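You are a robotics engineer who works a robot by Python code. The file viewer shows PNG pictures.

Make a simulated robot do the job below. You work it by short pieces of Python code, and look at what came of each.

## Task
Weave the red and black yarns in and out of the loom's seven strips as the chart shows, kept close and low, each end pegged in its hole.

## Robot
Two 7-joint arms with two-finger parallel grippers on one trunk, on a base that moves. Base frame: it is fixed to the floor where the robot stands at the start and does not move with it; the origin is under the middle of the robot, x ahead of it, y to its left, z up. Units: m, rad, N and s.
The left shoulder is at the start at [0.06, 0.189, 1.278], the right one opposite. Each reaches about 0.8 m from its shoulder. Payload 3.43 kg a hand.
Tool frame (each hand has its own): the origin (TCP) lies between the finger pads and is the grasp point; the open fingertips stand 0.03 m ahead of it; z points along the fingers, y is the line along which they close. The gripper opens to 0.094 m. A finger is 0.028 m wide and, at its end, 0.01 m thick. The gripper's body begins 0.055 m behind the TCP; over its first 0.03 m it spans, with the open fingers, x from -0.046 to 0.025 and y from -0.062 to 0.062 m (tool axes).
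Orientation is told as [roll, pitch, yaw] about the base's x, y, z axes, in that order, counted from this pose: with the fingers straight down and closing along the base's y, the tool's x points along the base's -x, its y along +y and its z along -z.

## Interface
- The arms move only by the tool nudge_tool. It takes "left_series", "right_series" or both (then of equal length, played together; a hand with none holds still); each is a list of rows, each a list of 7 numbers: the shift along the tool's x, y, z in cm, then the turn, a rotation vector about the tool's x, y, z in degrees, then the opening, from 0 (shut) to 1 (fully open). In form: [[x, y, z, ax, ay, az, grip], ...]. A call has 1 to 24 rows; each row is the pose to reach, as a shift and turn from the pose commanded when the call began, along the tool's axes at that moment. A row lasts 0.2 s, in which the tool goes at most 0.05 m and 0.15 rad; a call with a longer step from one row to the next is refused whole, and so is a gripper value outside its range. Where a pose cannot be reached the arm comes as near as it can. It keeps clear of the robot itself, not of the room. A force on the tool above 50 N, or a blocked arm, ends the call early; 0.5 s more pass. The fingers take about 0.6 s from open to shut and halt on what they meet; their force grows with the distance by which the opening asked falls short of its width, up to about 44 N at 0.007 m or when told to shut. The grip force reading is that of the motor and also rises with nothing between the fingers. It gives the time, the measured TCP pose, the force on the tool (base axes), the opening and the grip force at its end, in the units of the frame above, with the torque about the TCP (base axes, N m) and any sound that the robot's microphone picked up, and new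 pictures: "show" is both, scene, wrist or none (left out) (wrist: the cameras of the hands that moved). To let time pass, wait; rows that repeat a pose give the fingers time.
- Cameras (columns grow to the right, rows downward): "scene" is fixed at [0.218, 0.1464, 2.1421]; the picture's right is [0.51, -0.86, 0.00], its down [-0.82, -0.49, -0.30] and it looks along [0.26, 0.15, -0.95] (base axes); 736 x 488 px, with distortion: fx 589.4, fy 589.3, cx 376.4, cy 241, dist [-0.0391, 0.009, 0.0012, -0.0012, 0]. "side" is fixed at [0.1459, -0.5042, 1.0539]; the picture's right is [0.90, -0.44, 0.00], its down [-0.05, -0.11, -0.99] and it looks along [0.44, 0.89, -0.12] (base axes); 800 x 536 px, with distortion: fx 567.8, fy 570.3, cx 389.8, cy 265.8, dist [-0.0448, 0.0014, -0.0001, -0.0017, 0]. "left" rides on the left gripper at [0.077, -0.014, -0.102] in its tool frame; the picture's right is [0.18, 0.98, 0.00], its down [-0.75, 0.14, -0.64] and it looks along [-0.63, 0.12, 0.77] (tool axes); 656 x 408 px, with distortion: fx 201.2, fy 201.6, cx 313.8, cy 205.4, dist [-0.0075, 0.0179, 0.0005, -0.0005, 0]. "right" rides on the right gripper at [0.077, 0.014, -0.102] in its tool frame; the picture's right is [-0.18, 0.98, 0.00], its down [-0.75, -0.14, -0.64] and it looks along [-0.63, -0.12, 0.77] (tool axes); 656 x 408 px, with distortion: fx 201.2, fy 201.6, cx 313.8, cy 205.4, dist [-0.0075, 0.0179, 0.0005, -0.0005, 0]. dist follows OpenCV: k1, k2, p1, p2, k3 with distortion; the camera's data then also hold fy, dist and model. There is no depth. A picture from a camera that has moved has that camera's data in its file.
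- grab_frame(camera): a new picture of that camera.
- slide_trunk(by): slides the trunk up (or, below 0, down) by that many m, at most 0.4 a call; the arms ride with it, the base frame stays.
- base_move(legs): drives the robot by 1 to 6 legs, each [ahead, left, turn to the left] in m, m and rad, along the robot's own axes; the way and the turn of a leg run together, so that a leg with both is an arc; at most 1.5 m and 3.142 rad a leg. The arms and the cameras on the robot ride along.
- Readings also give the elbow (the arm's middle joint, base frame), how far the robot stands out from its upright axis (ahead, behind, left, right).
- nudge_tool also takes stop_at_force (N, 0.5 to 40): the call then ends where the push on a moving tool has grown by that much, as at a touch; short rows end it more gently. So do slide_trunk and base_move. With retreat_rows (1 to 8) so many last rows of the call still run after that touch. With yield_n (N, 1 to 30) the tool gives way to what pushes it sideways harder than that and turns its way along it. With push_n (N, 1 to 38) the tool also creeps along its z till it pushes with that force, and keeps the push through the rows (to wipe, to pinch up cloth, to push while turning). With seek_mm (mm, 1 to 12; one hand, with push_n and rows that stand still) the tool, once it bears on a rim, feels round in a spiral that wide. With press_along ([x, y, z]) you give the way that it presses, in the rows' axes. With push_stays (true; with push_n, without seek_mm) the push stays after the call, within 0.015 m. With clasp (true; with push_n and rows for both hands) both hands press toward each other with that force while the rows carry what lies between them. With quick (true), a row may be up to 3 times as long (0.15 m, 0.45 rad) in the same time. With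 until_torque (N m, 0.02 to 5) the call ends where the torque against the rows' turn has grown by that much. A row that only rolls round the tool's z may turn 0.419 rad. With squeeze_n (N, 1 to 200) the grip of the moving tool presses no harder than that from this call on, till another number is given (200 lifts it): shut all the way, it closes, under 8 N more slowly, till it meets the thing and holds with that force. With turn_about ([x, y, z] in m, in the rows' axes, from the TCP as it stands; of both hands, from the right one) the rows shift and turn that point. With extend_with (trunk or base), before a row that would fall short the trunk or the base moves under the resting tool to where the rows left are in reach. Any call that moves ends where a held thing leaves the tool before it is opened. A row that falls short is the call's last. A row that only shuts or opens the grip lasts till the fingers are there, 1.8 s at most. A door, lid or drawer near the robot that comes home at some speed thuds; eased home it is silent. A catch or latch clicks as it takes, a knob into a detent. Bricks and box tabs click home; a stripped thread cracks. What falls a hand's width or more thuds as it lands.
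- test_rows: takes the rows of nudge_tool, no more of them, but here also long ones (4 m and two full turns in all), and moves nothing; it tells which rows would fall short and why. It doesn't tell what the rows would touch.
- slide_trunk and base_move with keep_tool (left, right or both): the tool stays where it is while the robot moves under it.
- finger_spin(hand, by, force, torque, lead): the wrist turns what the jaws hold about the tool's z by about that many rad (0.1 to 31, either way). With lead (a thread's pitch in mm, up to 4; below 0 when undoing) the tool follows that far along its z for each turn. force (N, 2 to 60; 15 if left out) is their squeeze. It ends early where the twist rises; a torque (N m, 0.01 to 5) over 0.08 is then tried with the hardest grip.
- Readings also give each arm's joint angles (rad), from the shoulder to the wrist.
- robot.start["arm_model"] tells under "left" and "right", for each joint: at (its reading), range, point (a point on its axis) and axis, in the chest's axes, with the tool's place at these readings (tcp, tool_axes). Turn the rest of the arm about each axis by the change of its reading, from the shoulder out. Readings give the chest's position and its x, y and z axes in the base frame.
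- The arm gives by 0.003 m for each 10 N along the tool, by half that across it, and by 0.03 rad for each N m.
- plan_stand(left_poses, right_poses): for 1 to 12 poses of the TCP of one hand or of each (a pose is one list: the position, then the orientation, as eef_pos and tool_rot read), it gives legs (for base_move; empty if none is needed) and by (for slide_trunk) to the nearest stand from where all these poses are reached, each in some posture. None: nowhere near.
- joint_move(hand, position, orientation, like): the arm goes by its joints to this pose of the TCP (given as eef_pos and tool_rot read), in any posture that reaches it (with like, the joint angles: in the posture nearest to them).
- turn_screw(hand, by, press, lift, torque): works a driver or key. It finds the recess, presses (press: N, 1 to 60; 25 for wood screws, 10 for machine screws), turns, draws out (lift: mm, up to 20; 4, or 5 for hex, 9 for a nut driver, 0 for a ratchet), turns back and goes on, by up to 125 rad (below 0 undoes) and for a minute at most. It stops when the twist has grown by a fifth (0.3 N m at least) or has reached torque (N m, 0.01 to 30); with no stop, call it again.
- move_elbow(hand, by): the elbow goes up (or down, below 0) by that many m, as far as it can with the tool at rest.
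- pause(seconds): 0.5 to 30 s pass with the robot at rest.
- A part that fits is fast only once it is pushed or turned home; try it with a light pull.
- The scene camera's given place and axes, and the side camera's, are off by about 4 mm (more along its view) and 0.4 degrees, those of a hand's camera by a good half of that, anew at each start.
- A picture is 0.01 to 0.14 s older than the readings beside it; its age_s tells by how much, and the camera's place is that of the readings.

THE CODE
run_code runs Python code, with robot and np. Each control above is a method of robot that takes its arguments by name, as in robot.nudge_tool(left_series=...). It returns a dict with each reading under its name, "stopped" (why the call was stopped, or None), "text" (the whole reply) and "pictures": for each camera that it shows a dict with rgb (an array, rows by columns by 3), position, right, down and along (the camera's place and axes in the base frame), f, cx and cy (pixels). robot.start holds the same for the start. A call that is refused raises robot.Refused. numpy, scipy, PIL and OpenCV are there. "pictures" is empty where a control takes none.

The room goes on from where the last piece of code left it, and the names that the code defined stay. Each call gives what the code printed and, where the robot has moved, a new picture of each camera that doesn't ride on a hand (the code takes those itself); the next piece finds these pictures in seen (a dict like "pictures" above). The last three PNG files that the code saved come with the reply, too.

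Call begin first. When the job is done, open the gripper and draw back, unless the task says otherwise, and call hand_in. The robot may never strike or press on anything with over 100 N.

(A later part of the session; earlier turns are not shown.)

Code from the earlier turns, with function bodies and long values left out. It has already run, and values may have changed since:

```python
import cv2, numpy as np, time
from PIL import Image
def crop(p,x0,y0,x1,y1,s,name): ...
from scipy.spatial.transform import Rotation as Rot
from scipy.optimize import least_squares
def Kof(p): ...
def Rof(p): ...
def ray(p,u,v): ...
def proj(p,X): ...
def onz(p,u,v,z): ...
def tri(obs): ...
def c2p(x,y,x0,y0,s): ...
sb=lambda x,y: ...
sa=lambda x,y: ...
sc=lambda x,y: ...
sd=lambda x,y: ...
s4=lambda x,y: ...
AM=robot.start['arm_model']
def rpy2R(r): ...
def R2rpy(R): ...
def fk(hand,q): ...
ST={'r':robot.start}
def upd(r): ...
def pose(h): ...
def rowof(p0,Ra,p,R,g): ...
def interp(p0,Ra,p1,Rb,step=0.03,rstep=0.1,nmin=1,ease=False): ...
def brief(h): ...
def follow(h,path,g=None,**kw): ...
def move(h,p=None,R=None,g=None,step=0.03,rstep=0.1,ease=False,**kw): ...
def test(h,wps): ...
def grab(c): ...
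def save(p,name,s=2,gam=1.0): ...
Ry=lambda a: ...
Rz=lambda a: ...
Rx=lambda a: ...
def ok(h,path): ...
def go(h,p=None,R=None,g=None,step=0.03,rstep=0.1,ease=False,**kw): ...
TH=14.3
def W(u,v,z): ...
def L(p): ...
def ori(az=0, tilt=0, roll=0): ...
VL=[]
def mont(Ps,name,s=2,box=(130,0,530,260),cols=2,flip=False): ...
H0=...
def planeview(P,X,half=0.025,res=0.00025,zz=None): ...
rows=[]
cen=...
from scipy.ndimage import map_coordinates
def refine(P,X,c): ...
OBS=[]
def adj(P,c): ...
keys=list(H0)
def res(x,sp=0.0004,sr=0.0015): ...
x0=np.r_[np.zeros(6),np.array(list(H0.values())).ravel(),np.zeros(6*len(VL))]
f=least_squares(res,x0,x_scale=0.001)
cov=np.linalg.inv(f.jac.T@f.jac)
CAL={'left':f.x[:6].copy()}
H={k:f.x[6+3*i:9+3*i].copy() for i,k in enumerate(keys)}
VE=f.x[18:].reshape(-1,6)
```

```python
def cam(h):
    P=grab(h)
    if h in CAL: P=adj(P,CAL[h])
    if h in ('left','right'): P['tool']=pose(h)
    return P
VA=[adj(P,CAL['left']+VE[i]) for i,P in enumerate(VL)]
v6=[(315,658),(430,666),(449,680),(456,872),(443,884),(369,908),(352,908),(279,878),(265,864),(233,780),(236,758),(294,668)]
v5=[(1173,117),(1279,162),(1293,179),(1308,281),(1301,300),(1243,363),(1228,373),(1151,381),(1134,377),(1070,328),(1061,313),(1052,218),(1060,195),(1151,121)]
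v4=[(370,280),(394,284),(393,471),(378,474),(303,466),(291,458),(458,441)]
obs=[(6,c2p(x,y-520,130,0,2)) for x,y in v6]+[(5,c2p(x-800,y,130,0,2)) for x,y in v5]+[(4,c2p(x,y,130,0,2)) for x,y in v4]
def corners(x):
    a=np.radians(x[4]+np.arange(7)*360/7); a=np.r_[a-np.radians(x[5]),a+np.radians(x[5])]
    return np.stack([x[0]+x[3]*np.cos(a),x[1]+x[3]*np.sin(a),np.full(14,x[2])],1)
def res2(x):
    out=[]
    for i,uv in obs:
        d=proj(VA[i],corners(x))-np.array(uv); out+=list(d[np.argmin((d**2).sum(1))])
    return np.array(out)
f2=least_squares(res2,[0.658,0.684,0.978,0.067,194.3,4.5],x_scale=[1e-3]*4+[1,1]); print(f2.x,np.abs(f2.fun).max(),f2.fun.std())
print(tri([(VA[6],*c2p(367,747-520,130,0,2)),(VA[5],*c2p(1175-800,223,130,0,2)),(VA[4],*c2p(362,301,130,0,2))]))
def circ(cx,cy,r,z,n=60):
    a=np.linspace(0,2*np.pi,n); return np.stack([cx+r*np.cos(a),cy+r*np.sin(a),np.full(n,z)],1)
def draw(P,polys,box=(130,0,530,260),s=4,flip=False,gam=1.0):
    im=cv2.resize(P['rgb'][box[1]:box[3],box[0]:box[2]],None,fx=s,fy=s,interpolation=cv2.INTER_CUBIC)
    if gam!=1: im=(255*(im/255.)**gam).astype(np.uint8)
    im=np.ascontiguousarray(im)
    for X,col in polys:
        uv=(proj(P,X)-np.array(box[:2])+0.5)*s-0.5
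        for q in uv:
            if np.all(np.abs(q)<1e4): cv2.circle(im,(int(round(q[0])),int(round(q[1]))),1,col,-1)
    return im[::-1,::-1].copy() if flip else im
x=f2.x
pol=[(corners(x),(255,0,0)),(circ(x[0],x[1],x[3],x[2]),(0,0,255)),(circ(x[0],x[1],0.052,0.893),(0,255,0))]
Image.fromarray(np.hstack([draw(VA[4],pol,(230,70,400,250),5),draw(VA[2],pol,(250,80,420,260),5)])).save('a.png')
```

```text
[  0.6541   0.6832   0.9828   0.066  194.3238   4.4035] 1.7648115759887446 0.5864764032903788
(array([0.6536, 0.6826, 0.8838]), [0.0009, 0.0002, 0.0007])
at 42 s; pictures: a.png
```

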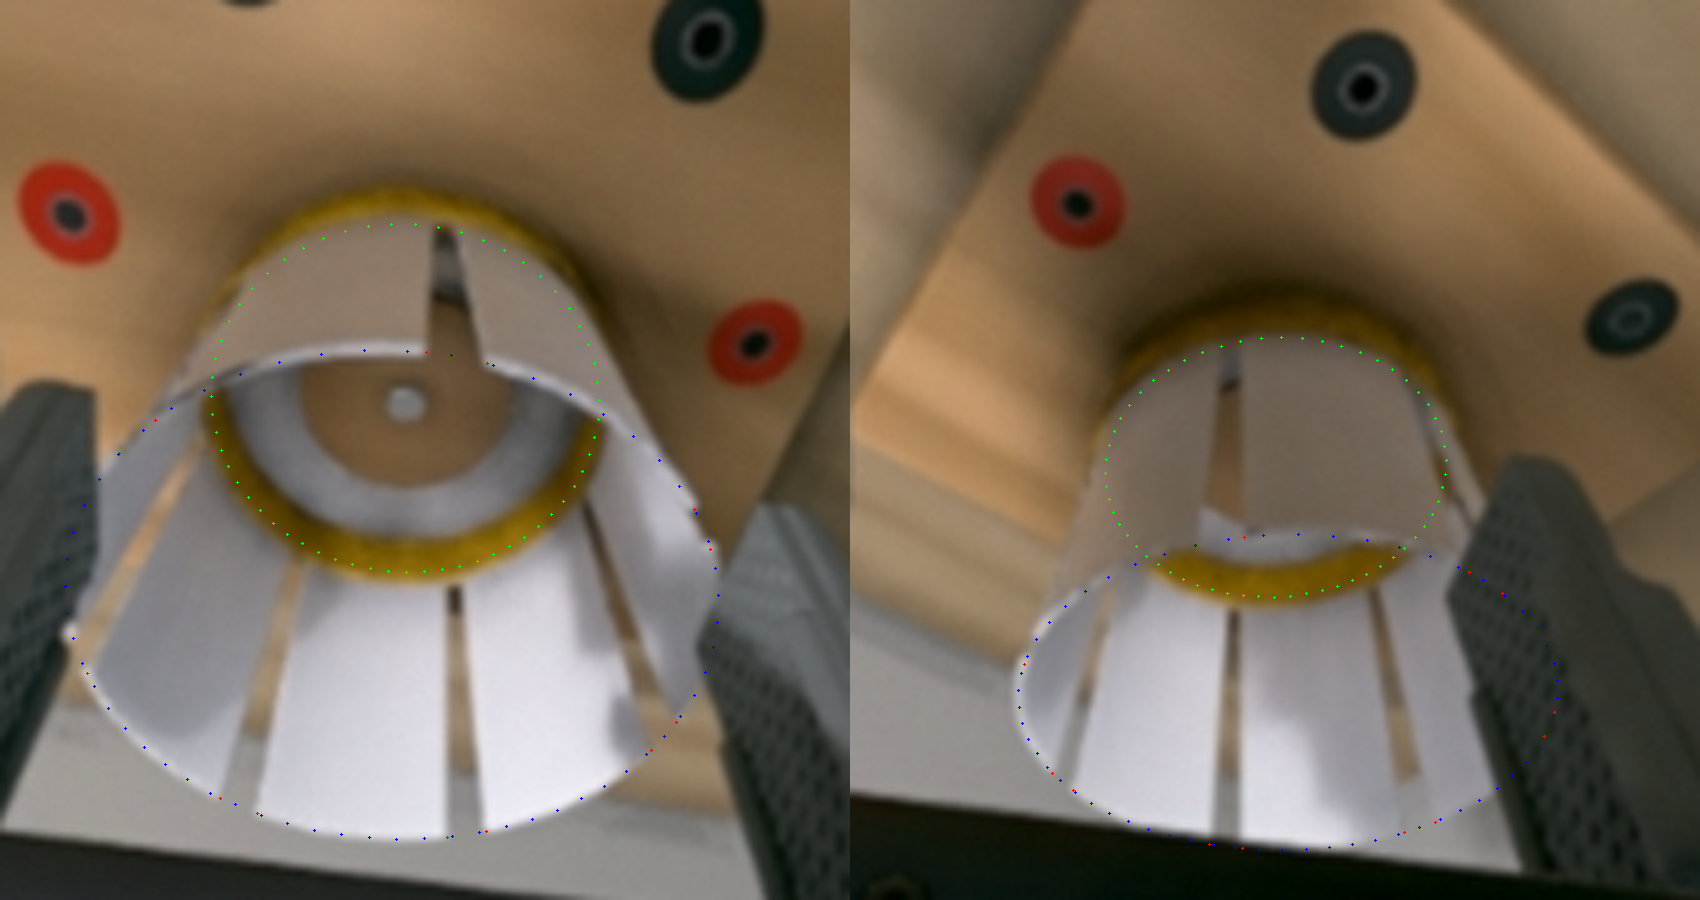

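```python
C=np.array([0.6540,0.6830,0.]); ZR=0.9828; RR=0.066; ZY=0.896; RY=0.052; ZB=0.8731
for k in H: print(k,L(H[k]))
def chest():
    r=ST['r']; return np.array(r['chest position']), np.array(r['chest axes']).T
def fkw(h,q,ch=None):
    c,A=ch or chest(); p,R,pts=fk(h,q); return c+A@p, A@R, c+pts@A.T
print(fkw('left',ST['r']['left_joint angles'])[0],pose('left')[0])
def ik(h,p,R,q0=None,n=12,ch=None,seed=0):
    rg=np.array(AM[h]['range']); lo,hi=rg[:,0]+0.03,rg[:,1]-0.03; rng=np.random.default_rng(seed); sols=[]
    for i in range(n if q0 is None else 1):
        s=np.clip(q0,lo+1e-3,hi-1e-3) if q0 is not None else rng.uniform(lo,hi)
        if q0 is None: s[:4]=[0,0.6,0.4,1.4]
        def rs(q):
            a,B,_=fkw(h,q,ch); return np.r_[(a-p)*10,Rot.from_matrix(B.T@R).as_rotvec(),0.01*(q[2]-0.4)]
        f=least_squares(rs,s,bounds=(lo,hi),max_nfev=60)
        if np.abs(f.fun[:6]).max()<0.01 and not any(np.abs(f.x-z).max()<0.4 for z in sols): sols.append(f.x)
    return sols
for h in ['left','right']:
    print(h,'shoulder',L(fkw(h,ST['r'][h+'_joint angles'])[2][1]))
    for n,p,R in [('pick',W(-0.18,-0.13,0.875),ori(86,55,180)),('rL',H['rL']+[-0.017,0.007,0.035],ori(-35,35,0)),('rR',H['rR']+[-0.012,-0.012,0.035],ori(40,35,0)),('high',W(0,0,1.45),ori(0 if h=='left' else 30,90,0))]:
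        print(' ',n,[np.round(s,2) for s in ik(h,p,R,n=8)])
```

```text
rL [-0.0298  0.092   0.8731]
rR [-0.0298 -0.0916  0.8731]
bL [-0.0956  0.052   0.8731]
bR [-0.0957 -0.0516  0.8731]
[0.6499 0.6767 1.0802] [0.6521 0.679  1.0795]
left shoulder [-0.5104  0.0099  1.2827]
  pick [array([-0.7 ,  1.45,  0.4 ,  0.88,  2.42, -1.26,  2.81])]
  rL [array([ 0.48,  1.11,  0.4 ,  1.39,  1.75,  0.52, -2.71]), array([ 0.48,  1.11,  0.4 ,  1.39, -1.39, -0.52,  0.44])]
  rR [array([-0.39,  1.13,  0.4 ,  1.3 ,  1.63, -0.55, -0.56]), array([-0.39,  1.13,  0.4 ,  1.3 , -1.51,  0.55,  2.58])]
  high [array([ 0.03, -0.09,  0.4 ,  1.89,  0.05, -0.63, -0.04])]
right shoulder [-0.5355 -0.3669  1.2822]
  pick [array([-0.26,  1.17,  0.76,  1.09,  1.75,  0.93,  0.15]), array([-0.26,  1.14,  0.81,  1.04, -1.4 , -0.93, -2.97])]
  rL []
  rR [array([-0.51,  1.17,  0.4 ,  1.17,  2.48,  0.24, -2.71]), array([-0.51,  1.17,  0.4 ,  1.17, -0.66, -0.24,  0.44])]
  high [array([-0.7 ,  0.33,  0.4 ,  1.25,  0.27, -0.43, -0.25]), array([-0.7 ,  0.24,  0.61,  1.09, -2.83,  0.38,  2.85])]
at 42 s; pictures: none, as the robot has not moved
```

```python
VP=[]
for p,R in [(W(-0.14,-0.12,1.05),ori(0,0)),(W(-0.16,-0.13,0.93),ori(0,0)),(W(-0.20,-0.11,0.93),ori(70,0))]:
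    go('left',p,R); upd(robot.pause(seconds=0.6)); brief('left')
    VP.append(cam('left'))
mont(VP,'a.png')
```

```text
left t 46.4 pos [0.5467 0.5333 1.0496] rot [ 0.006 -0.001  0.246] F [-0.5, 0.8, 0.1] w 0.094 gf 0.1 q [-0.276, 0.642, 0.251, 1.798, -0.014, 0.45, 0.351] stop None
left t 48.4 pos [0.5316 0.5165 0.9297] rot [ 0.001 -0.001  0.252] F [0.5, 1.0, 0.1] w 0.094 gf 0.1 q [-0.321, 0.913, 0.363, 1.662, 0.002, 0.199, 0.389] stop None
left t 52.2 pos [0.4878 0.5293 0.93  ] rot [-0.002  0.002  1.473] F [0.6, 0.0, 0.2] w 0.094 gf 0.0 q [-0.305, 0.845, 0.421, 1.819, 0.056, 0.054, 1.539] stop None
at 52 s; pictures: scene, side, a.png
```

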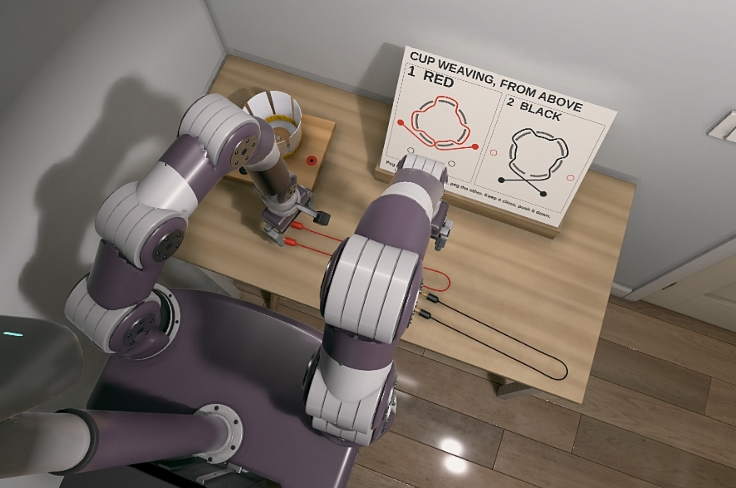

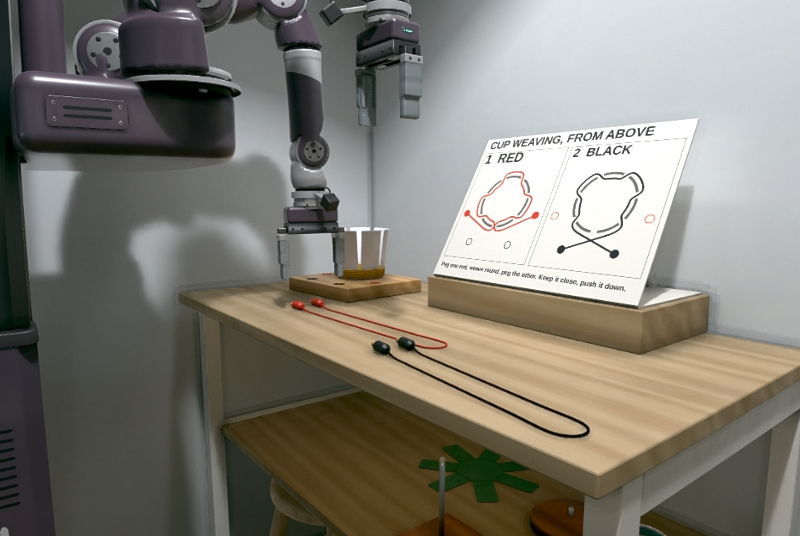

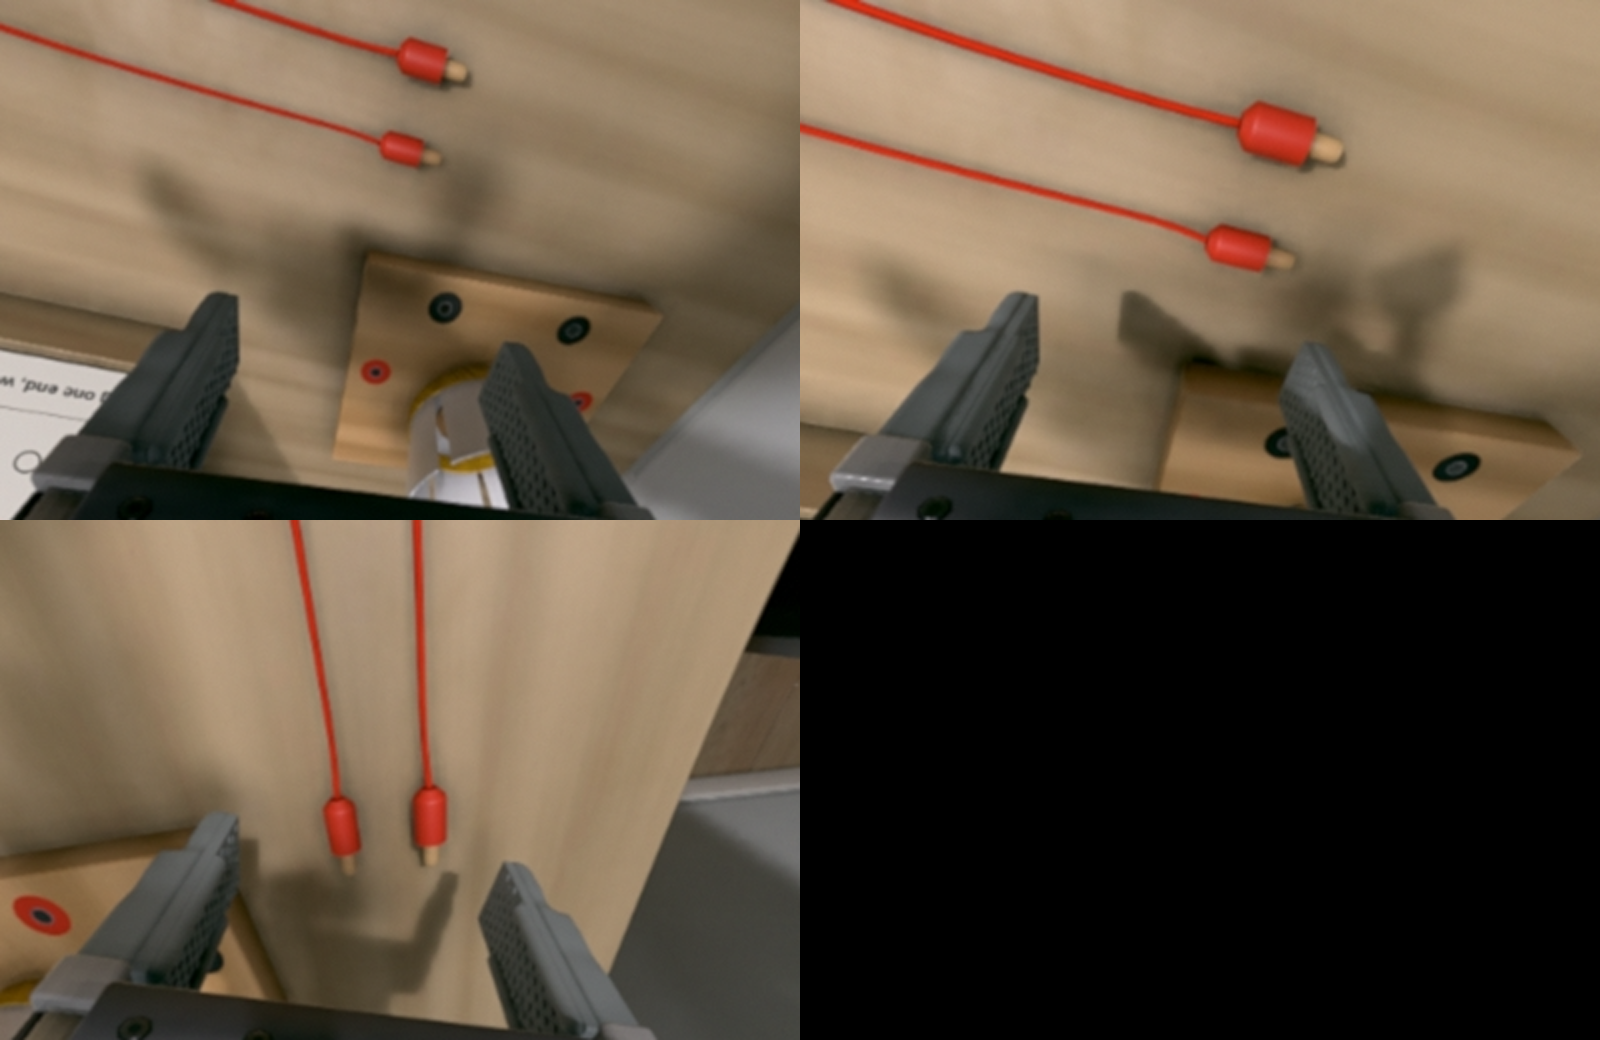

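```python
m0=lambda x,y:(VP[0],*c2p(x,y,130,0,2)); m1=lambda x,y:(VP[1],*c2p(x-800,y,130,0,2)); m2=lambda x,y:(VP[2],*c2p(x,y-520,130,0,2))
for n,o in dict(tip1=[m0(442,160),m1(1294,262),m2(350,872)],top1=[m0(380,143),m1(1206,239),m2(338,797)],tip2=[m0(467,74),m1(1343,153),m2(431,864)],top2=[m0(398,55),m1(1240,124),m2(428,788)]).items():
    X,e=tri(o); print(n,X,L(X),e)
def topview(P,u0,u1,v0,v1,z,res=0.00025,grid=0.01):
    us=np.arange(u1,u0,-res); vs=np.arange(v1,v0,-res); V,U=np.meshgrid(vs,us)
    pts=np.stack([U.ravel(),V.ravel(),np.full(U.size,z)],1)@Rz(TH).T+C
    uv=proj(P,pts).astype(np.float32)
    im=cv2.remap(P['rgb'],uv[:,0].reshape(U.shape),uv[:,1].reshape(U.shape),cv2.INTER_CUBIC)
    if grid:
        for u in np.arange(np.ceil(u0/grid),np.floor(u1/grid)+1)*grid:
            for v in np.arange(np.ceil(v0/grid),np.floor(v1/grid)+1)*grid:
                cv2.circle(im,(int(round((v1-v)/res)),int(round((u1-u)/res))),1,(0,255,255),-1)
            cv2.putText(im,'%d'%round(u*1000),(2,int((u1-u)/res)+4),0,0.4,(0,0,255),1)
        for v in np.arange(np.ceil(v0/grid),np.floor(v1/grid)+1)*grid:
            cv2.putText(im,'%d'%round(v*1000),(int((v1-v)/res)-14,12),0,0.35,(0,0,255),1)
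    return im
Image.fromarray(np.hstack([topview(P,-0.25,-0.16,-0.15,-0.07,0.853,0.000125) for P in VP[1:]])).save('a.png')
```

```text
tip1 [0.4941 0.561  0.8526] [-0.185  -0.0787  0.8526] [0.0007, 0.0002, 0.0005]
top1 [0.5021 0.5209 0.8541] [-0.1872 -0.1196  0.8541] [0.0011, 0.0007, 0.0007]
tip2 [0.4529 0.552  0.8539] [-0.2272 -0.0773  0.8539] [0.0006, 0.0004, 0.0003]
top2 [0.462  0.5124 0.8564] [-0.2282 -0.1179  0.8564] [0.0009, 0.0008, 0.0003]
at 52 s; pictures: a.png
```

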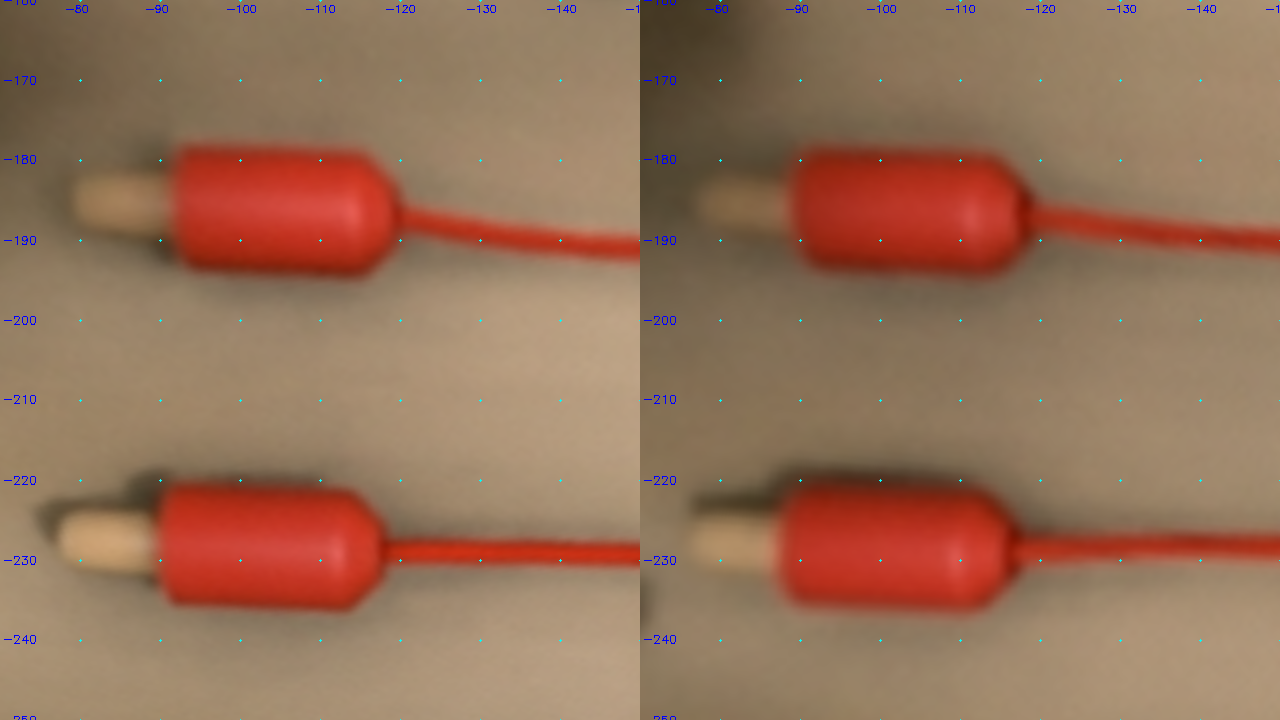

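```python
go('left',W(-0.21,0.0,0.93),ori(0,0),g=0.0); go('left',W(-0.21,0.0,0.889),ori(0,0)); upd(robot.pause(seconds=0.5)); brief('left')
r=move('left',W(-0.21,0.0,0.868),step=0.001,stop_at_force=2.0); brief('left')
upd(robot.pause(seconds=1)); brief('left')
go('left',W(-0.21,0.0,0.90)); brief('left')
print(test('right',interp(*pose('right'),W(-0.21,-0.13,0.96),ori(80,45,180))[-1:]))
print(ik('right',W(-0.21,-0.13,0.96),ori(80,45,180)),ik('right',W(-0.21,-0.12,0.96),ori(80,35,0)))
```

```text
left t 56.8 pos [0.4487 0.6299 0.8861] rot [0.    0.002 0.254] F [0.0, -0.1, -0.1] w 0.0001 gf 34.0 q [0.026, 0.738, 0.85, 1.557, -0.497, -0.002, 0.543] stop None
STOPPED stopped in row 19 (left hand): the force on the tool changed by as much as was asked; the commanded pose now lies on the row's line, as far along as the tool got
left t 61.1 pos [0.453  0.6336 0.8705] rot [0.    0.002 0.254] F [-0.5, 0.1, 1.3] w 0.0001 gf 34.5 q [0.031, 0.794, 0.862, 1.489, -0.497, 0.0, 0.538] stop stopped in row 19 (left hand): the force on the tool changed by as much as was asked; the commanded pose now lies on the row's line, as far along as the tool got
left t 62.1 pos [0.453  0.6336 0.8705] rot [0.    0.002 0.254] F [-0.3, 0.3, 1.7] w 0.0001 gf 34.6 q [0.031, 0.794, 0.862, 1.489, -0.497, 0.0, 0.538] stop None
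left t 62.8 pos [0.4508 0.6304 0.8992] rot [0.    0.002 0.254] F [0.1, -0.9, 0.4] w 0.0001 gf 33.9 q [0.026, 0.731, 0.785, 1.63, -0.49, -0.002, 0.536] stop None
every row is in reach
[array([-0.3669,  0.9484,  0.4   ,  1.8321,  2.0797,  0.8023, -0.0485]), array([-0.3669,  0.608 ,  1.024 ,  1.3825, -1.2194, -0.7326, -2.972 ])] [array([-0.4693,  0.8801,  0.4   ,  1.8103, -1.0579, -0.5828,  0.0777]), array([-0.4692,  0.7404,  0.6577,  1.6365,  2.0062,  0.5573, -2.972 ])]
at 63 s; pictures: scene, side
```

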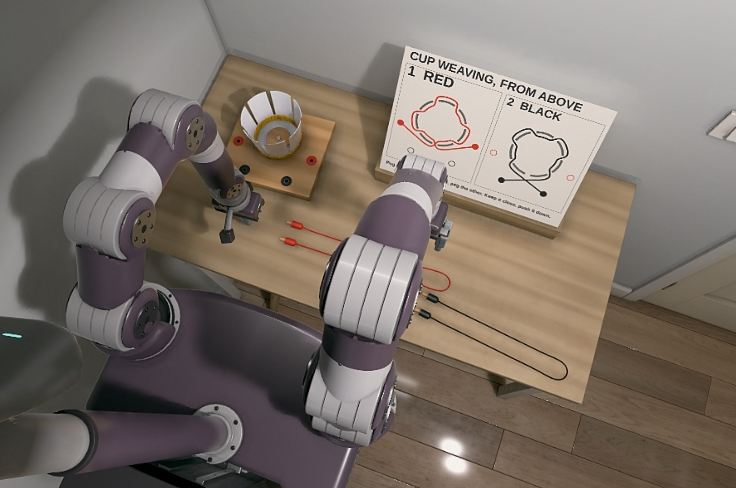

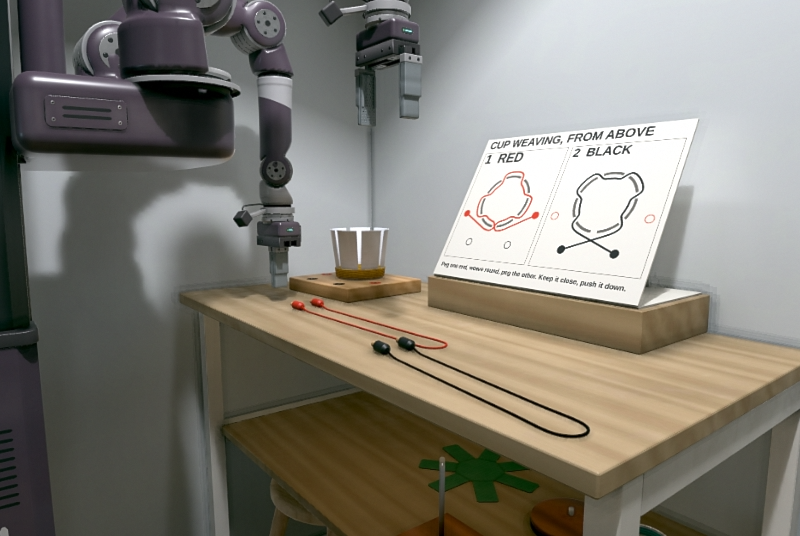

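```python
S=[]
for P in VL:
    p,R=P['tool']; S.append((R.T@(P['position']-p),R.T@Rof(P).T))
print(np.array([s[0] for s in S])); 
mr=Rot.from_matrix([s[1] for s in S]).mean(); print(mr.as_matrix().T); print((mr.inv()*Rot.from_matrix([s[1] for s in S])).as_rotvec())
for i in range(3):
    upd(robot.pause(seconds=0.5)); P=grab('left'); print(pose('left')[0],P['position'],P['along'])
go('right',W(-0.22,-0.30,1.10),ori(40,15,0)); brief('right')
go('right',W(-0.21,-0.14,0.97),ori(80,35,0)); brief('right')
upd(robot.pause(seconds=0.5))
Pf=cam('right'); 
def toolpts(h,pts):
    p,R=pose(h); return np.array(pts)@R.T+p
fp=[(x,-0.01,z) for x in (-0.014,0.014) for z in np.arange(-0.05,0.0301,0.005)]
Image.fromarray(draw(Pf,[(toolpts('left',fp),(255,0,0))],(200,40,460,260),5,flip=True)).save('a.png')
```

```text
[[ 0.0766 -0.0163 -0.1024]
 [ 0.0769 -0.0146 -0.1034]
 [ 0.0759 -0.0149 -0.102 ]
 [ 0.0772 -0.0149 -0.1026]
 [ 0.0766 -0.0146 -0.1032]
 [ 0.078  -0.014  -0.1031]
 [ 0.0767 -0.0144 -0.1022]]
[[ 0.1839  0.9829  0.0003]
 [-0.7534  0.1412 -0.6423]
 [-0.6313  0.1179  0.7665]]
[[ 0.001   0.0018  0.001 ]
 [-0.0024 -0.0021 -0.0003]
 [ 0.0001  0.0002 -0.0011]
 [ 0.0009 -0.0003  0.0001]
 [-0.0005 -0.0004 -0.0003]
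 [ 0.0007  0.0016 -0.0011]
 [ 0.0002 -0.0009  0.0017]]
[0.4511 0.6307 0.899 ] [0.3813 0.5989 1.0032] [ 0.5784  0.272  -0.769 ]
[0.4512 0.6307 0.8989] [0.3815 0.599  1.0031] [ 0.5783  0.272  -0.7692]
[0.4513 0.6308 0.8989] [0.3816 0.599  1.0032] [ 0.5784  0.2721 -0.7691]
right t 66.5 pos [0.5148 0.3388 1.1001] rot [-0.002 -0.263  0.946] F [-0.4, -0.5, -0.4] w 0.0941 gf 0.0 q [-0.182, 0.024, 0.723, 1.997, 0.675, 0.223, -1.229] stop None
right t 69.1 pos [0.4866 0.4956 0.9703] rot [ 0.002 -0.611  1.645] F [-0.5, -0.2, -0.1] w 0.0941 gf 0.1 q [-0.407, 0.225, 1.501, 1.025, 1.468, 0.525, -2.416] stop None
at 70 s; pictures: scene, side, a.png
```

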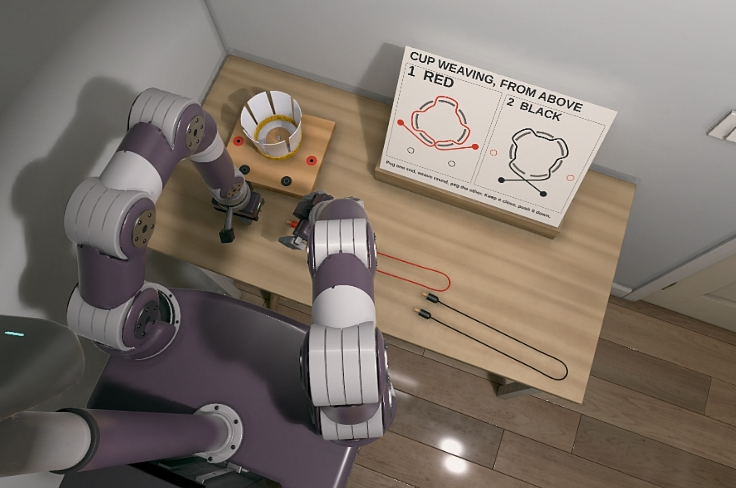

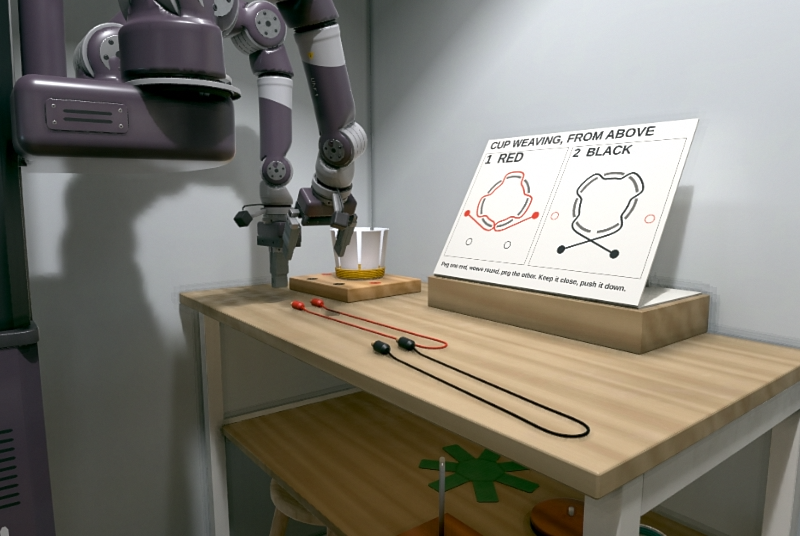

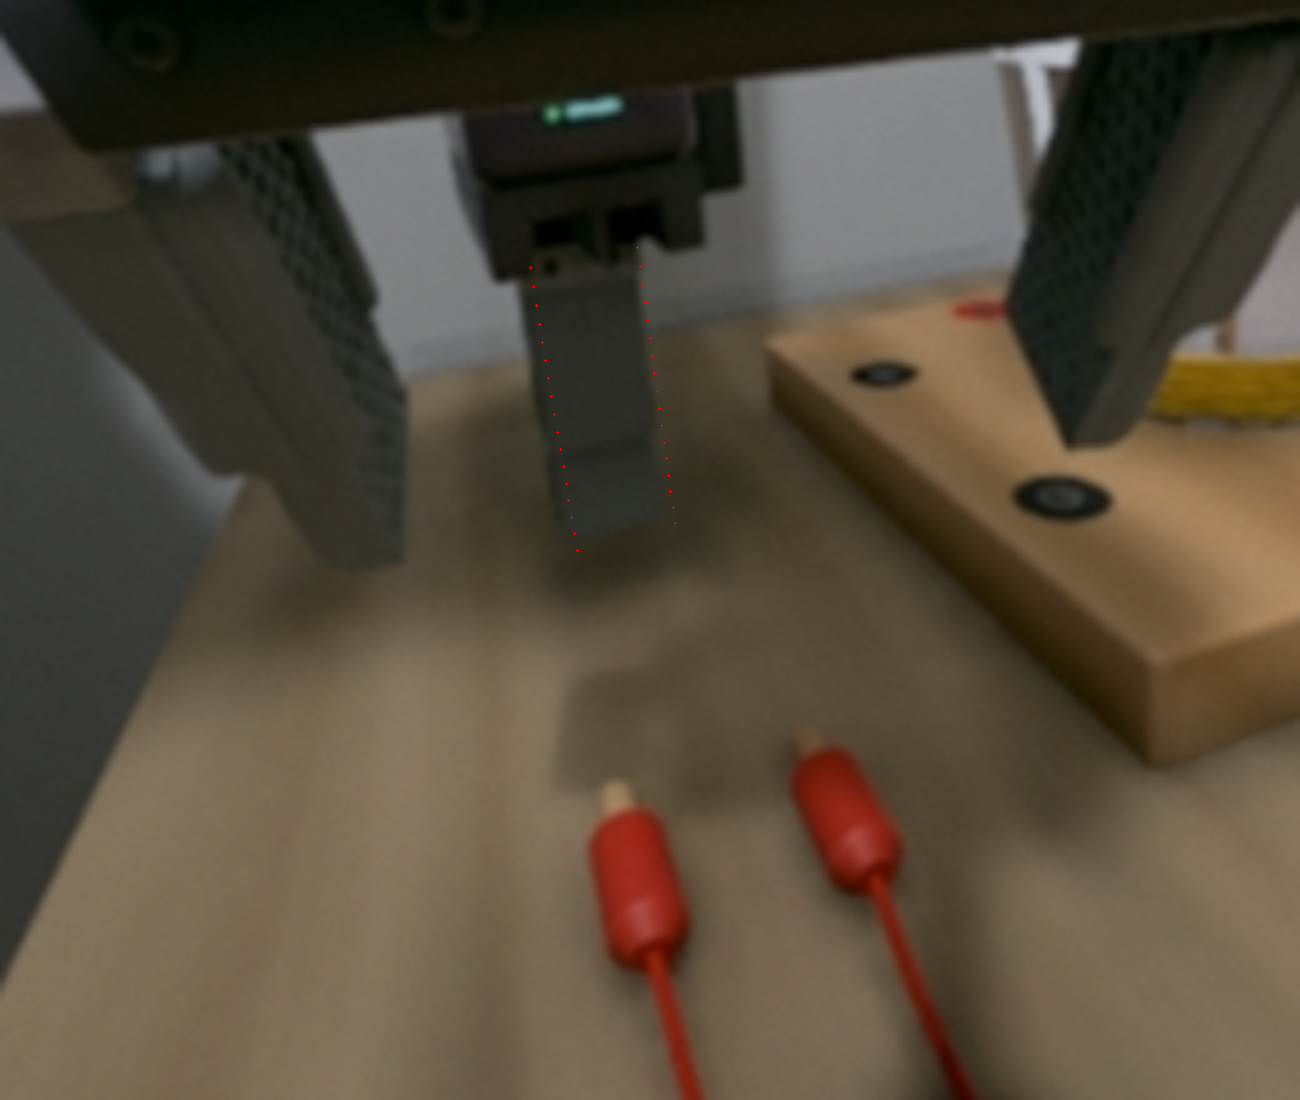

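```python
MOUNT={'left':(np.array([0.0769,-0.0145,-0.1027]),mr.as_matrix())}
Mr=np.diag([1,-1,1.])@mr.as_matrix()@np.diag([-1,1,1.]); MOUNT['right']=(np.array([0.0769,0.0145,-0.1027]),Mr)
def toolcam(h,rgb=None):
    t,M=MOUNT[h]; P=dict(P_left); P['position']=t; P['right'],P['down'],P['along']=M.T
    if rgb is not None: P['rgb']=rgb
    return adj(P,CAL.get(h,np.zeros(6)))
avg=np.mean([P['rgb'].astype(float) for P in VL],0).astype(np.uint8)
T=toolcam('left',VP[2]['rgb'])
fp=[(x,y,z) for x in (-0.014,0.014) for y in (-0.047,0.047) for z in np.arange(-0.05,0.0301,0.005)]
Image.fromarray(draw(T,[(fp,(255,0,0))],(190,130,440,240),7,gam=0.7)).save('a.png')
go('left',W(-0.24,0.06,1.05),ori(0,0),g=1.0)
VR=[Pf]
for p,R in [(W(-0.15,-0.10,1.04),ori(40,25,0)),(W(-0.07,-0.06,1.05),ori(40,15,0)),(W(-0.09,-0.05,1.05),ori(0,10,0))]:
    go('right',p,R); upd(robot.pause(seconds=0.5)); brief('right'); VR.append(cam('right'))
Image.fromarray(np.vstack([np.hstack([planeview(P,X)[0] for X in H.values()]) for P in VR])).save('b.png')
```

```text
right t 75.4 pos [0.5308 0.5473 1.0398] rot [ 0.002 -0.439  0.953] F [0.0, -1.2, 0.9] w 0.0941 gf 0.1 q [-0.642, 0.454, 0.742, 1.506, 1.501, 0.056, -1.614] stop None
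right t 78.1 pos [0.6047 0.6088 1.0503] rot [-0.003 -0.262  0.947] F [-0.7, -0.1, -0.1] w 0.0941 gf 0.1 q [-0.632, 1.007, 0.073, 1.286, 0.066, 0.515, -0.183] stop None
right t 80.8 pos [0.5768 0.6133 1.0504] rot [ 0.    -0.172  0.248] F [0.9, -0.3, -1.2] w 0.0941 gf 0.1 q [-0.724, 1.028, 0.063, 1.234, -0.166, 0.686, 0.778] stop None
at 81 s; pictures: scene, side, a.png, b.png
```

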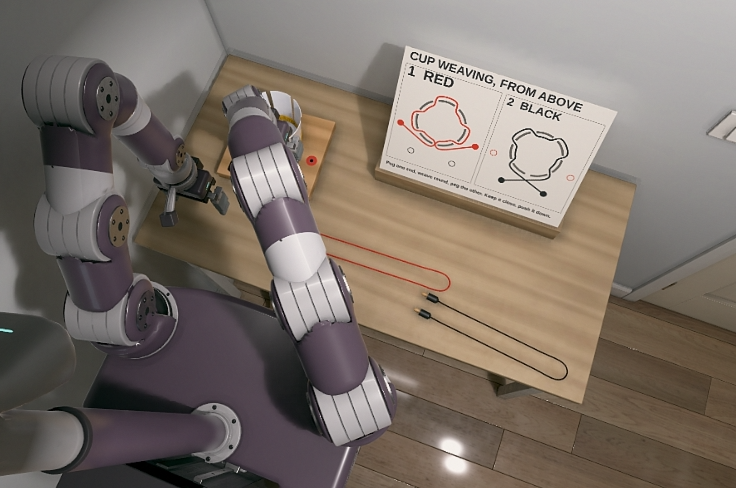

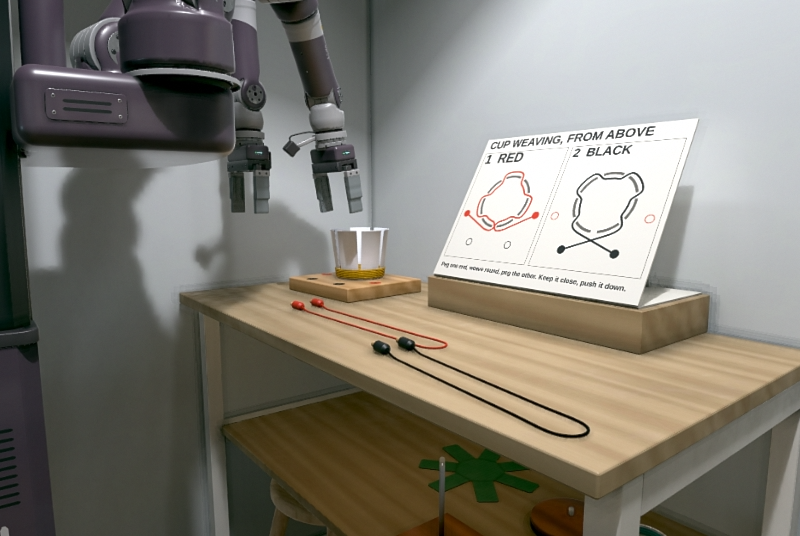

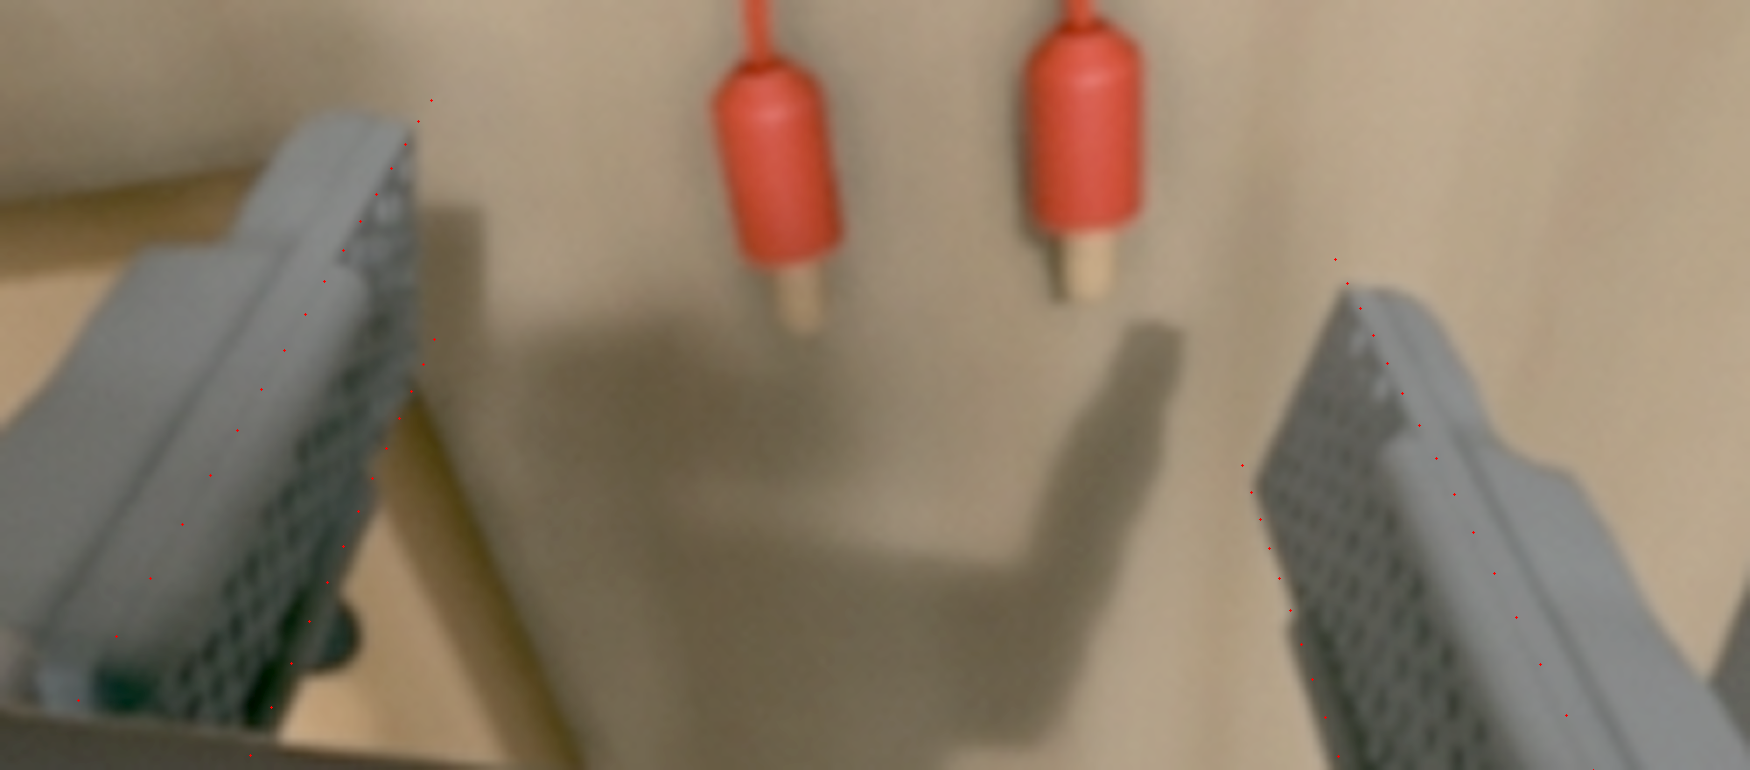

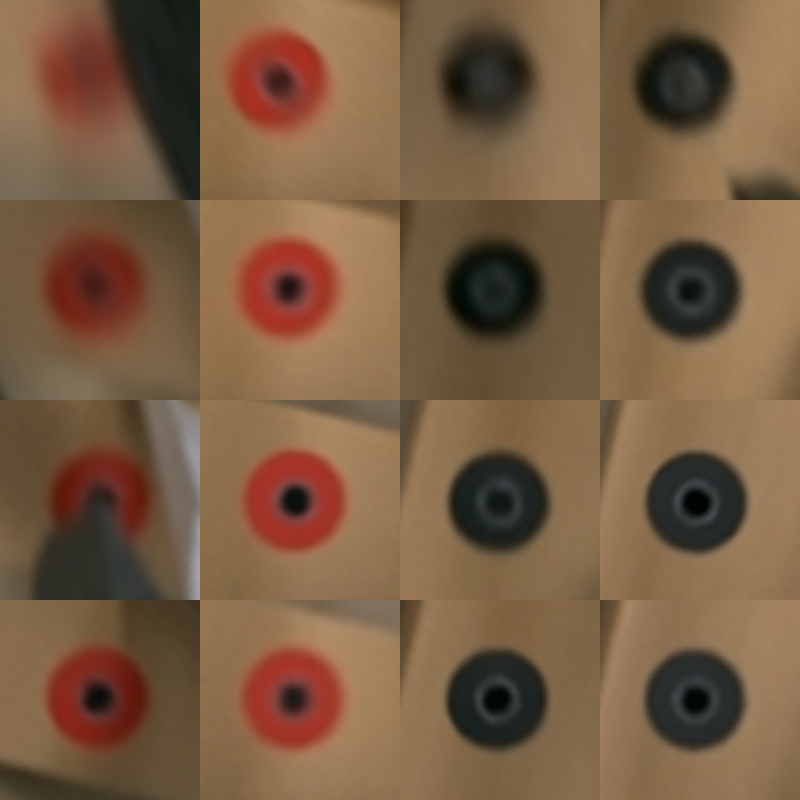

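```python
cenR={0:{'rR':(79,81),'bR':(85,82)},1:{'rL':(95,86),'rR':(89,88),'bL':(94,88),'bR':(91,90)},2:{'rR':(95,101),'bL':(99,102),'bR':(96,102)},3:{'rL':(98,98),'rR':(93,99),'bL':(97,99),'bR':(95,99)}}
OR=[(i,k,refine(VR[i],H[k],c)[0]) for i,d in cenR.items() for k,c in d.items()]
def res3(x):
    c=x[:6]; e=x[6:].reshape(-1,6); out=[]
    for i,k,uv in OR: out+=list((proj(adj(VR[i],c+e[i]),H[k])[0]-uv)/0.2)
    return np.r_[out,c[:3]/0.0025,c[3:]/0.004,e[:,:3].ravel()/0.0006,e[:,3:].ravel()/0.0015]
f3=least_squares(res3,np.zeros(30),x_scale=0.001); print(f3.cost,f3.x[:6]); print(f3.x[6:].reshape(-1,6))
CAL['right']=f3.x[:6].copy()
ZT=0.846; TIP=0.025
go('right',W(-0.12,-0.15,1.10),ori(20,10,0)); go('right',W(-0.15,-0.48,1.19),ori(0,10,0)); brief('right')
print(ST['r']['trunk travel left (down, up)'])
Rp=ori(87.5,55,180)
for z in (0.95,0.87): print(ik('left',W(-0.187,-0.13,z),Rp))
print(test('left',[(W(-0.187,-0.13,0.95),Rp)]))
```

```text
8.736227505494766 [-0.001   0.0014  0.0001  0.0007 -0.0029  0.0041]
[[-0.001   0.0004 -0.0002  0.0006  0.0018  0.0005]
 [ 0.0005  0.0005  0.0006  0.0011 -0.0012  0.0001]
 [-0.     -0.0006 -0.0004 -0.0012 -0.0002  0.0003]
 [ 0.0005 -0.0002  0.     -0.0004 -0.0008 -0.0004]]
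right t 84.9 pos [0.6269 0.1828 1.1858] rot [-0.001 -0.173  0.246] F [0.0, -0.1, 0.0] w 0.0941 gf 0.0 q [0.251, 0.316, 0.183, 1.89, 0.094, 0.588, -0.389] stop None
[-0.859, 0.131]
[array([-0.7073,  1.2092,  0.4   ,  1.1459,  2.44  , -1.2382,  2.8404])]
[array([-0.7074,  1.4869,  0.4   ,  0.836 ,  2.4469, -1.2629,  2.8187])]
left hand would fall short: row 1 (row 1: joint 6 at its end (1 is at the shoulder); short by 0.052 m and 0.419 rad; another posture of the arm reaches the last pose; with extend_with the robot looks for a place from which the rows are in reach)
at 85 s; pictures: scene, side
```

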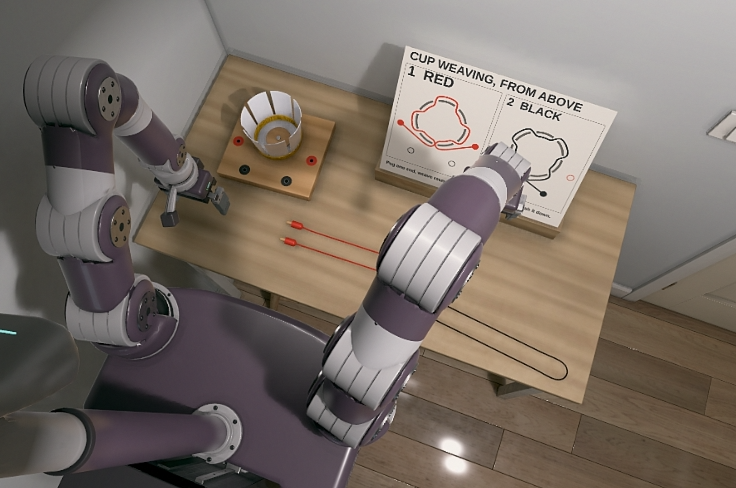

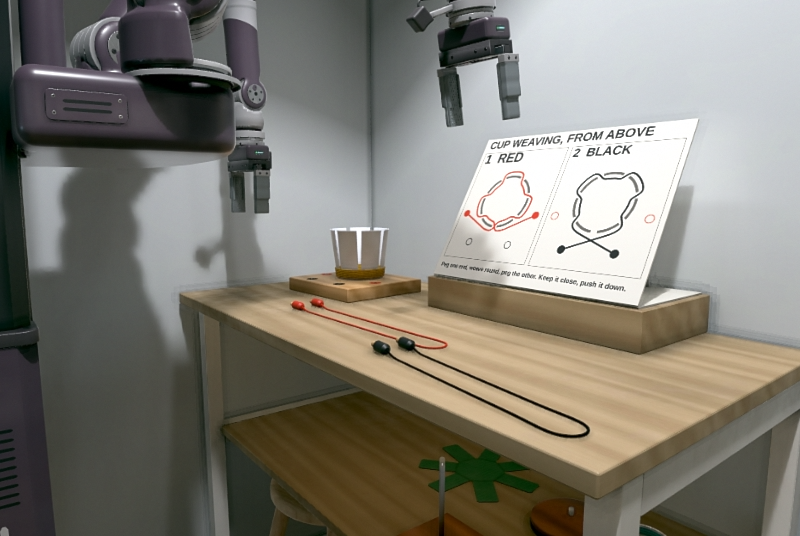

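```python
def qnow(h): return np.array(ST['r'][h+'_joint angles'],float)
def densify(poses,step=0.03,rstep=0.1):
    out=[]; last=poses[0]
    for i in range(1,len(poses)):
        p,R=poses[i]
        nxt=poses[min(i+1,len(poses)-1)]
        if i==len(poses)-1 or np.linalg.norm(nxt[0]-last[0])>step or np.linalg.norm(Rot.from_matrix(last[1].T@nxt[1]).as_rotvec())>rstep:
            out.append((p,R)); last=(p,R)
    return out
def qpath(h,qs,step=0.03,rstep=0.1):
    qs=[qnow(h)]+[np.array(q,float) for q in qs]; P=[]; Q=[]
    for a,b in zip(qs[:-1],qs[1:]):
        n=int(np.abs(b-a).max()/0.015)+2
        for t in np.linspace(0,1,n): q=a+(b-a)*t; Q.append(q); P.append(fkw(h,q)[:2])
    dp=pose(h)[0]-P[0][0]
    P=[(p+dp*max(0,1-i/60),R) for i,(p,R) in enumerate(P)]
    return densify(P,step,rstep),Q
# room model
tu=np.array([0.9836,0.1806,0]); tv=np.array([-0.1806,0.9836,0]); BLc=np.array([0.8069,0.9335,0])
def handpts(p,R,w=0.094):
    a=w/2
    pts=[(x,s*y,z) for x in(-0.014,0.014) for s in(-1,1) for y,z in((a,0.025),(a+0.01,0.025),(a+0.01,0.005),(a+0.02,-0.005),(a+0.02,-0.03),(a+0.02,-0.055))]
    pts+=[(x,y,z) for x in(-0.046,-0.01,0.025) for y in np.linspace(-0.062,0.062,9) for z in(-0.055,-0.07,-0.085,-0.11)]
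    pts+=[(0.077+x,y,-0.102+z) for x in(-0.012,0.03) for y in(-0.032,0,0.032) for z in(-0.035,0.012)]
    return np.array(pts)@R.T+p
def clear_pts(X,rad=0):
    Lx=(X-C)@Rz(TH); r=np.hypot(Lx[:,0],Lx[:,1]); z=X[:,2]
    d={}
    d['wallL']=(-(X-BLc)@tv).min()-rad+0.005; d['wallB']=(-(X-BLc)@tu).min()-rad+0.005
    d['table']=(z-ZT).min()-rad
    rc=RY+(RR-RY)*np.clip((z-ZY)/(ZR-ZY),0,1)
    d['cup']=np.hypot(np.maximum(r-rc,0),np.maximum(z-ZR,0)).min()-rad
    bx=np.maximum(np.maximum(-0.121-Lx[:,0],Lx[:,0]-0.082),0); by=np.maximum(np.abs(Lx[:,1])-0.115,0)
    d['board']=np.sqrt(bx**2+by**2+np.maximum(z-ZB,0)**2).min()-rad
    # chart: wedge
    cu=(X-np.array([0.7025,0.4274,0]))@tu; cv_=(X-np.array([0.7025,0.4274,0]))@tv
    front=np.maximum(-(cu+0.012-np.maximum(z-0.906,0)*0.56)*0.87,0)
    d['chart']=np.sqrt(front**2+np.maximum(cv_-0.01,0)**2+np.maximum(z-1.172,0)**2).min()-rad
    return d
def clear_q(h,Q,w=0.094):
    best={}
    for q in Q:
        p,R,J=fkw(h,q)
        arm=np.vstack([np.linspace(J[i],J[i+1],4) for i in range(1,6)])
        for d in (clear_pts(handpts(p,R,w)),clear_pts(arm[:12],0.07),clear_pts(arm[12:],0.047)):
            for k,v in d.items(): best[k]=min(best.get(k,9),round(float(v),3))
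    return best
def clear_path(path,w=0.094):
    best={}
    for p,R in path:
        for d in (clear_pts(handpts(p,R,w)),clear_pts(np.array([p-R[:,2]*t for t in(0.135,0.17,0.205)]),0.047)):
            for k,v in d.items(): best[k]=min(best.get(k,9),round(float(v),3))
    return best
print(qnow('left'))
qp=ik('left',W(-0.187,-0.14,0.97),Rp)[0]; print(qp)
qa=np.array([-0.3,0.6,0.4,1.7,0,-0.6,0.3])
path,Q=qpath('left',[qa,qp]); print(len(path),clear_q('left',Q[::4]))
print(np.array([L(p) for p,R in path[::3]]))
print(ok('left',path))
```

```text
[ 0.227  0.572  0.119  2.375 -0.072  0.073 -0.093]
[-0.7233  1.1594  0.4     1.161   2.4603 -1.269   2.8222]
64 {'wallL': 0.119, 'wallB': 0.097, 'table': 0.098, 'cup': 0.059, 'board': 0.073, 'chart': 0.04}
[[-0.2186  0.0505  1.0495]
 [-0.1503  0.02    1.0533]
 [-0.0888 -0.0233  1.0662]
 [-0.0377 -0.0774  1.0877]
 [ 0.0004 -0.1399  1.1167]
 [ 0.0224 -0.1927  1.1433]
 [ 0.0303 -0.1928  1.1415]
 [ 0.0366 -0.1908  1.1384]
 [ 0.0412 -0.1873  1.1342]
 [ 0.0437 -0.1827  1.1288]
 [ 0.044  -0.1771  1.1223]
 [ 0.0419 -0.1707  1.1145]
 [ 0.0373 -0.1639  1.1057]
 [ 0.0292 -0.1562  1.0946]
 [ 0.0151 -0.1473  1.0799]
 [-0.0037 -0.1393  1.0639]
 [-0.027  -0.1329  1.047 ]
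 [-0.0545 -0.1288  1.0297]
 [-0.0859 -0.1273  1.0125]
 [-0.1205 -0.1289  0.996 ]
 [-0.1578 -0.1339  0.9805]
 [-0.187  -0.14    0.97  ]]
TEST: left hand would fall short: row 19 (row 19: joint 7 at its end (1 is at the shoulder); short by 0.012 m and 3.822 rad; another posture of the arm reaches the last pose; with extend_with the robot looks for a place from which the rows are in reach)
False
at 85 s; pictures: scene, side
```

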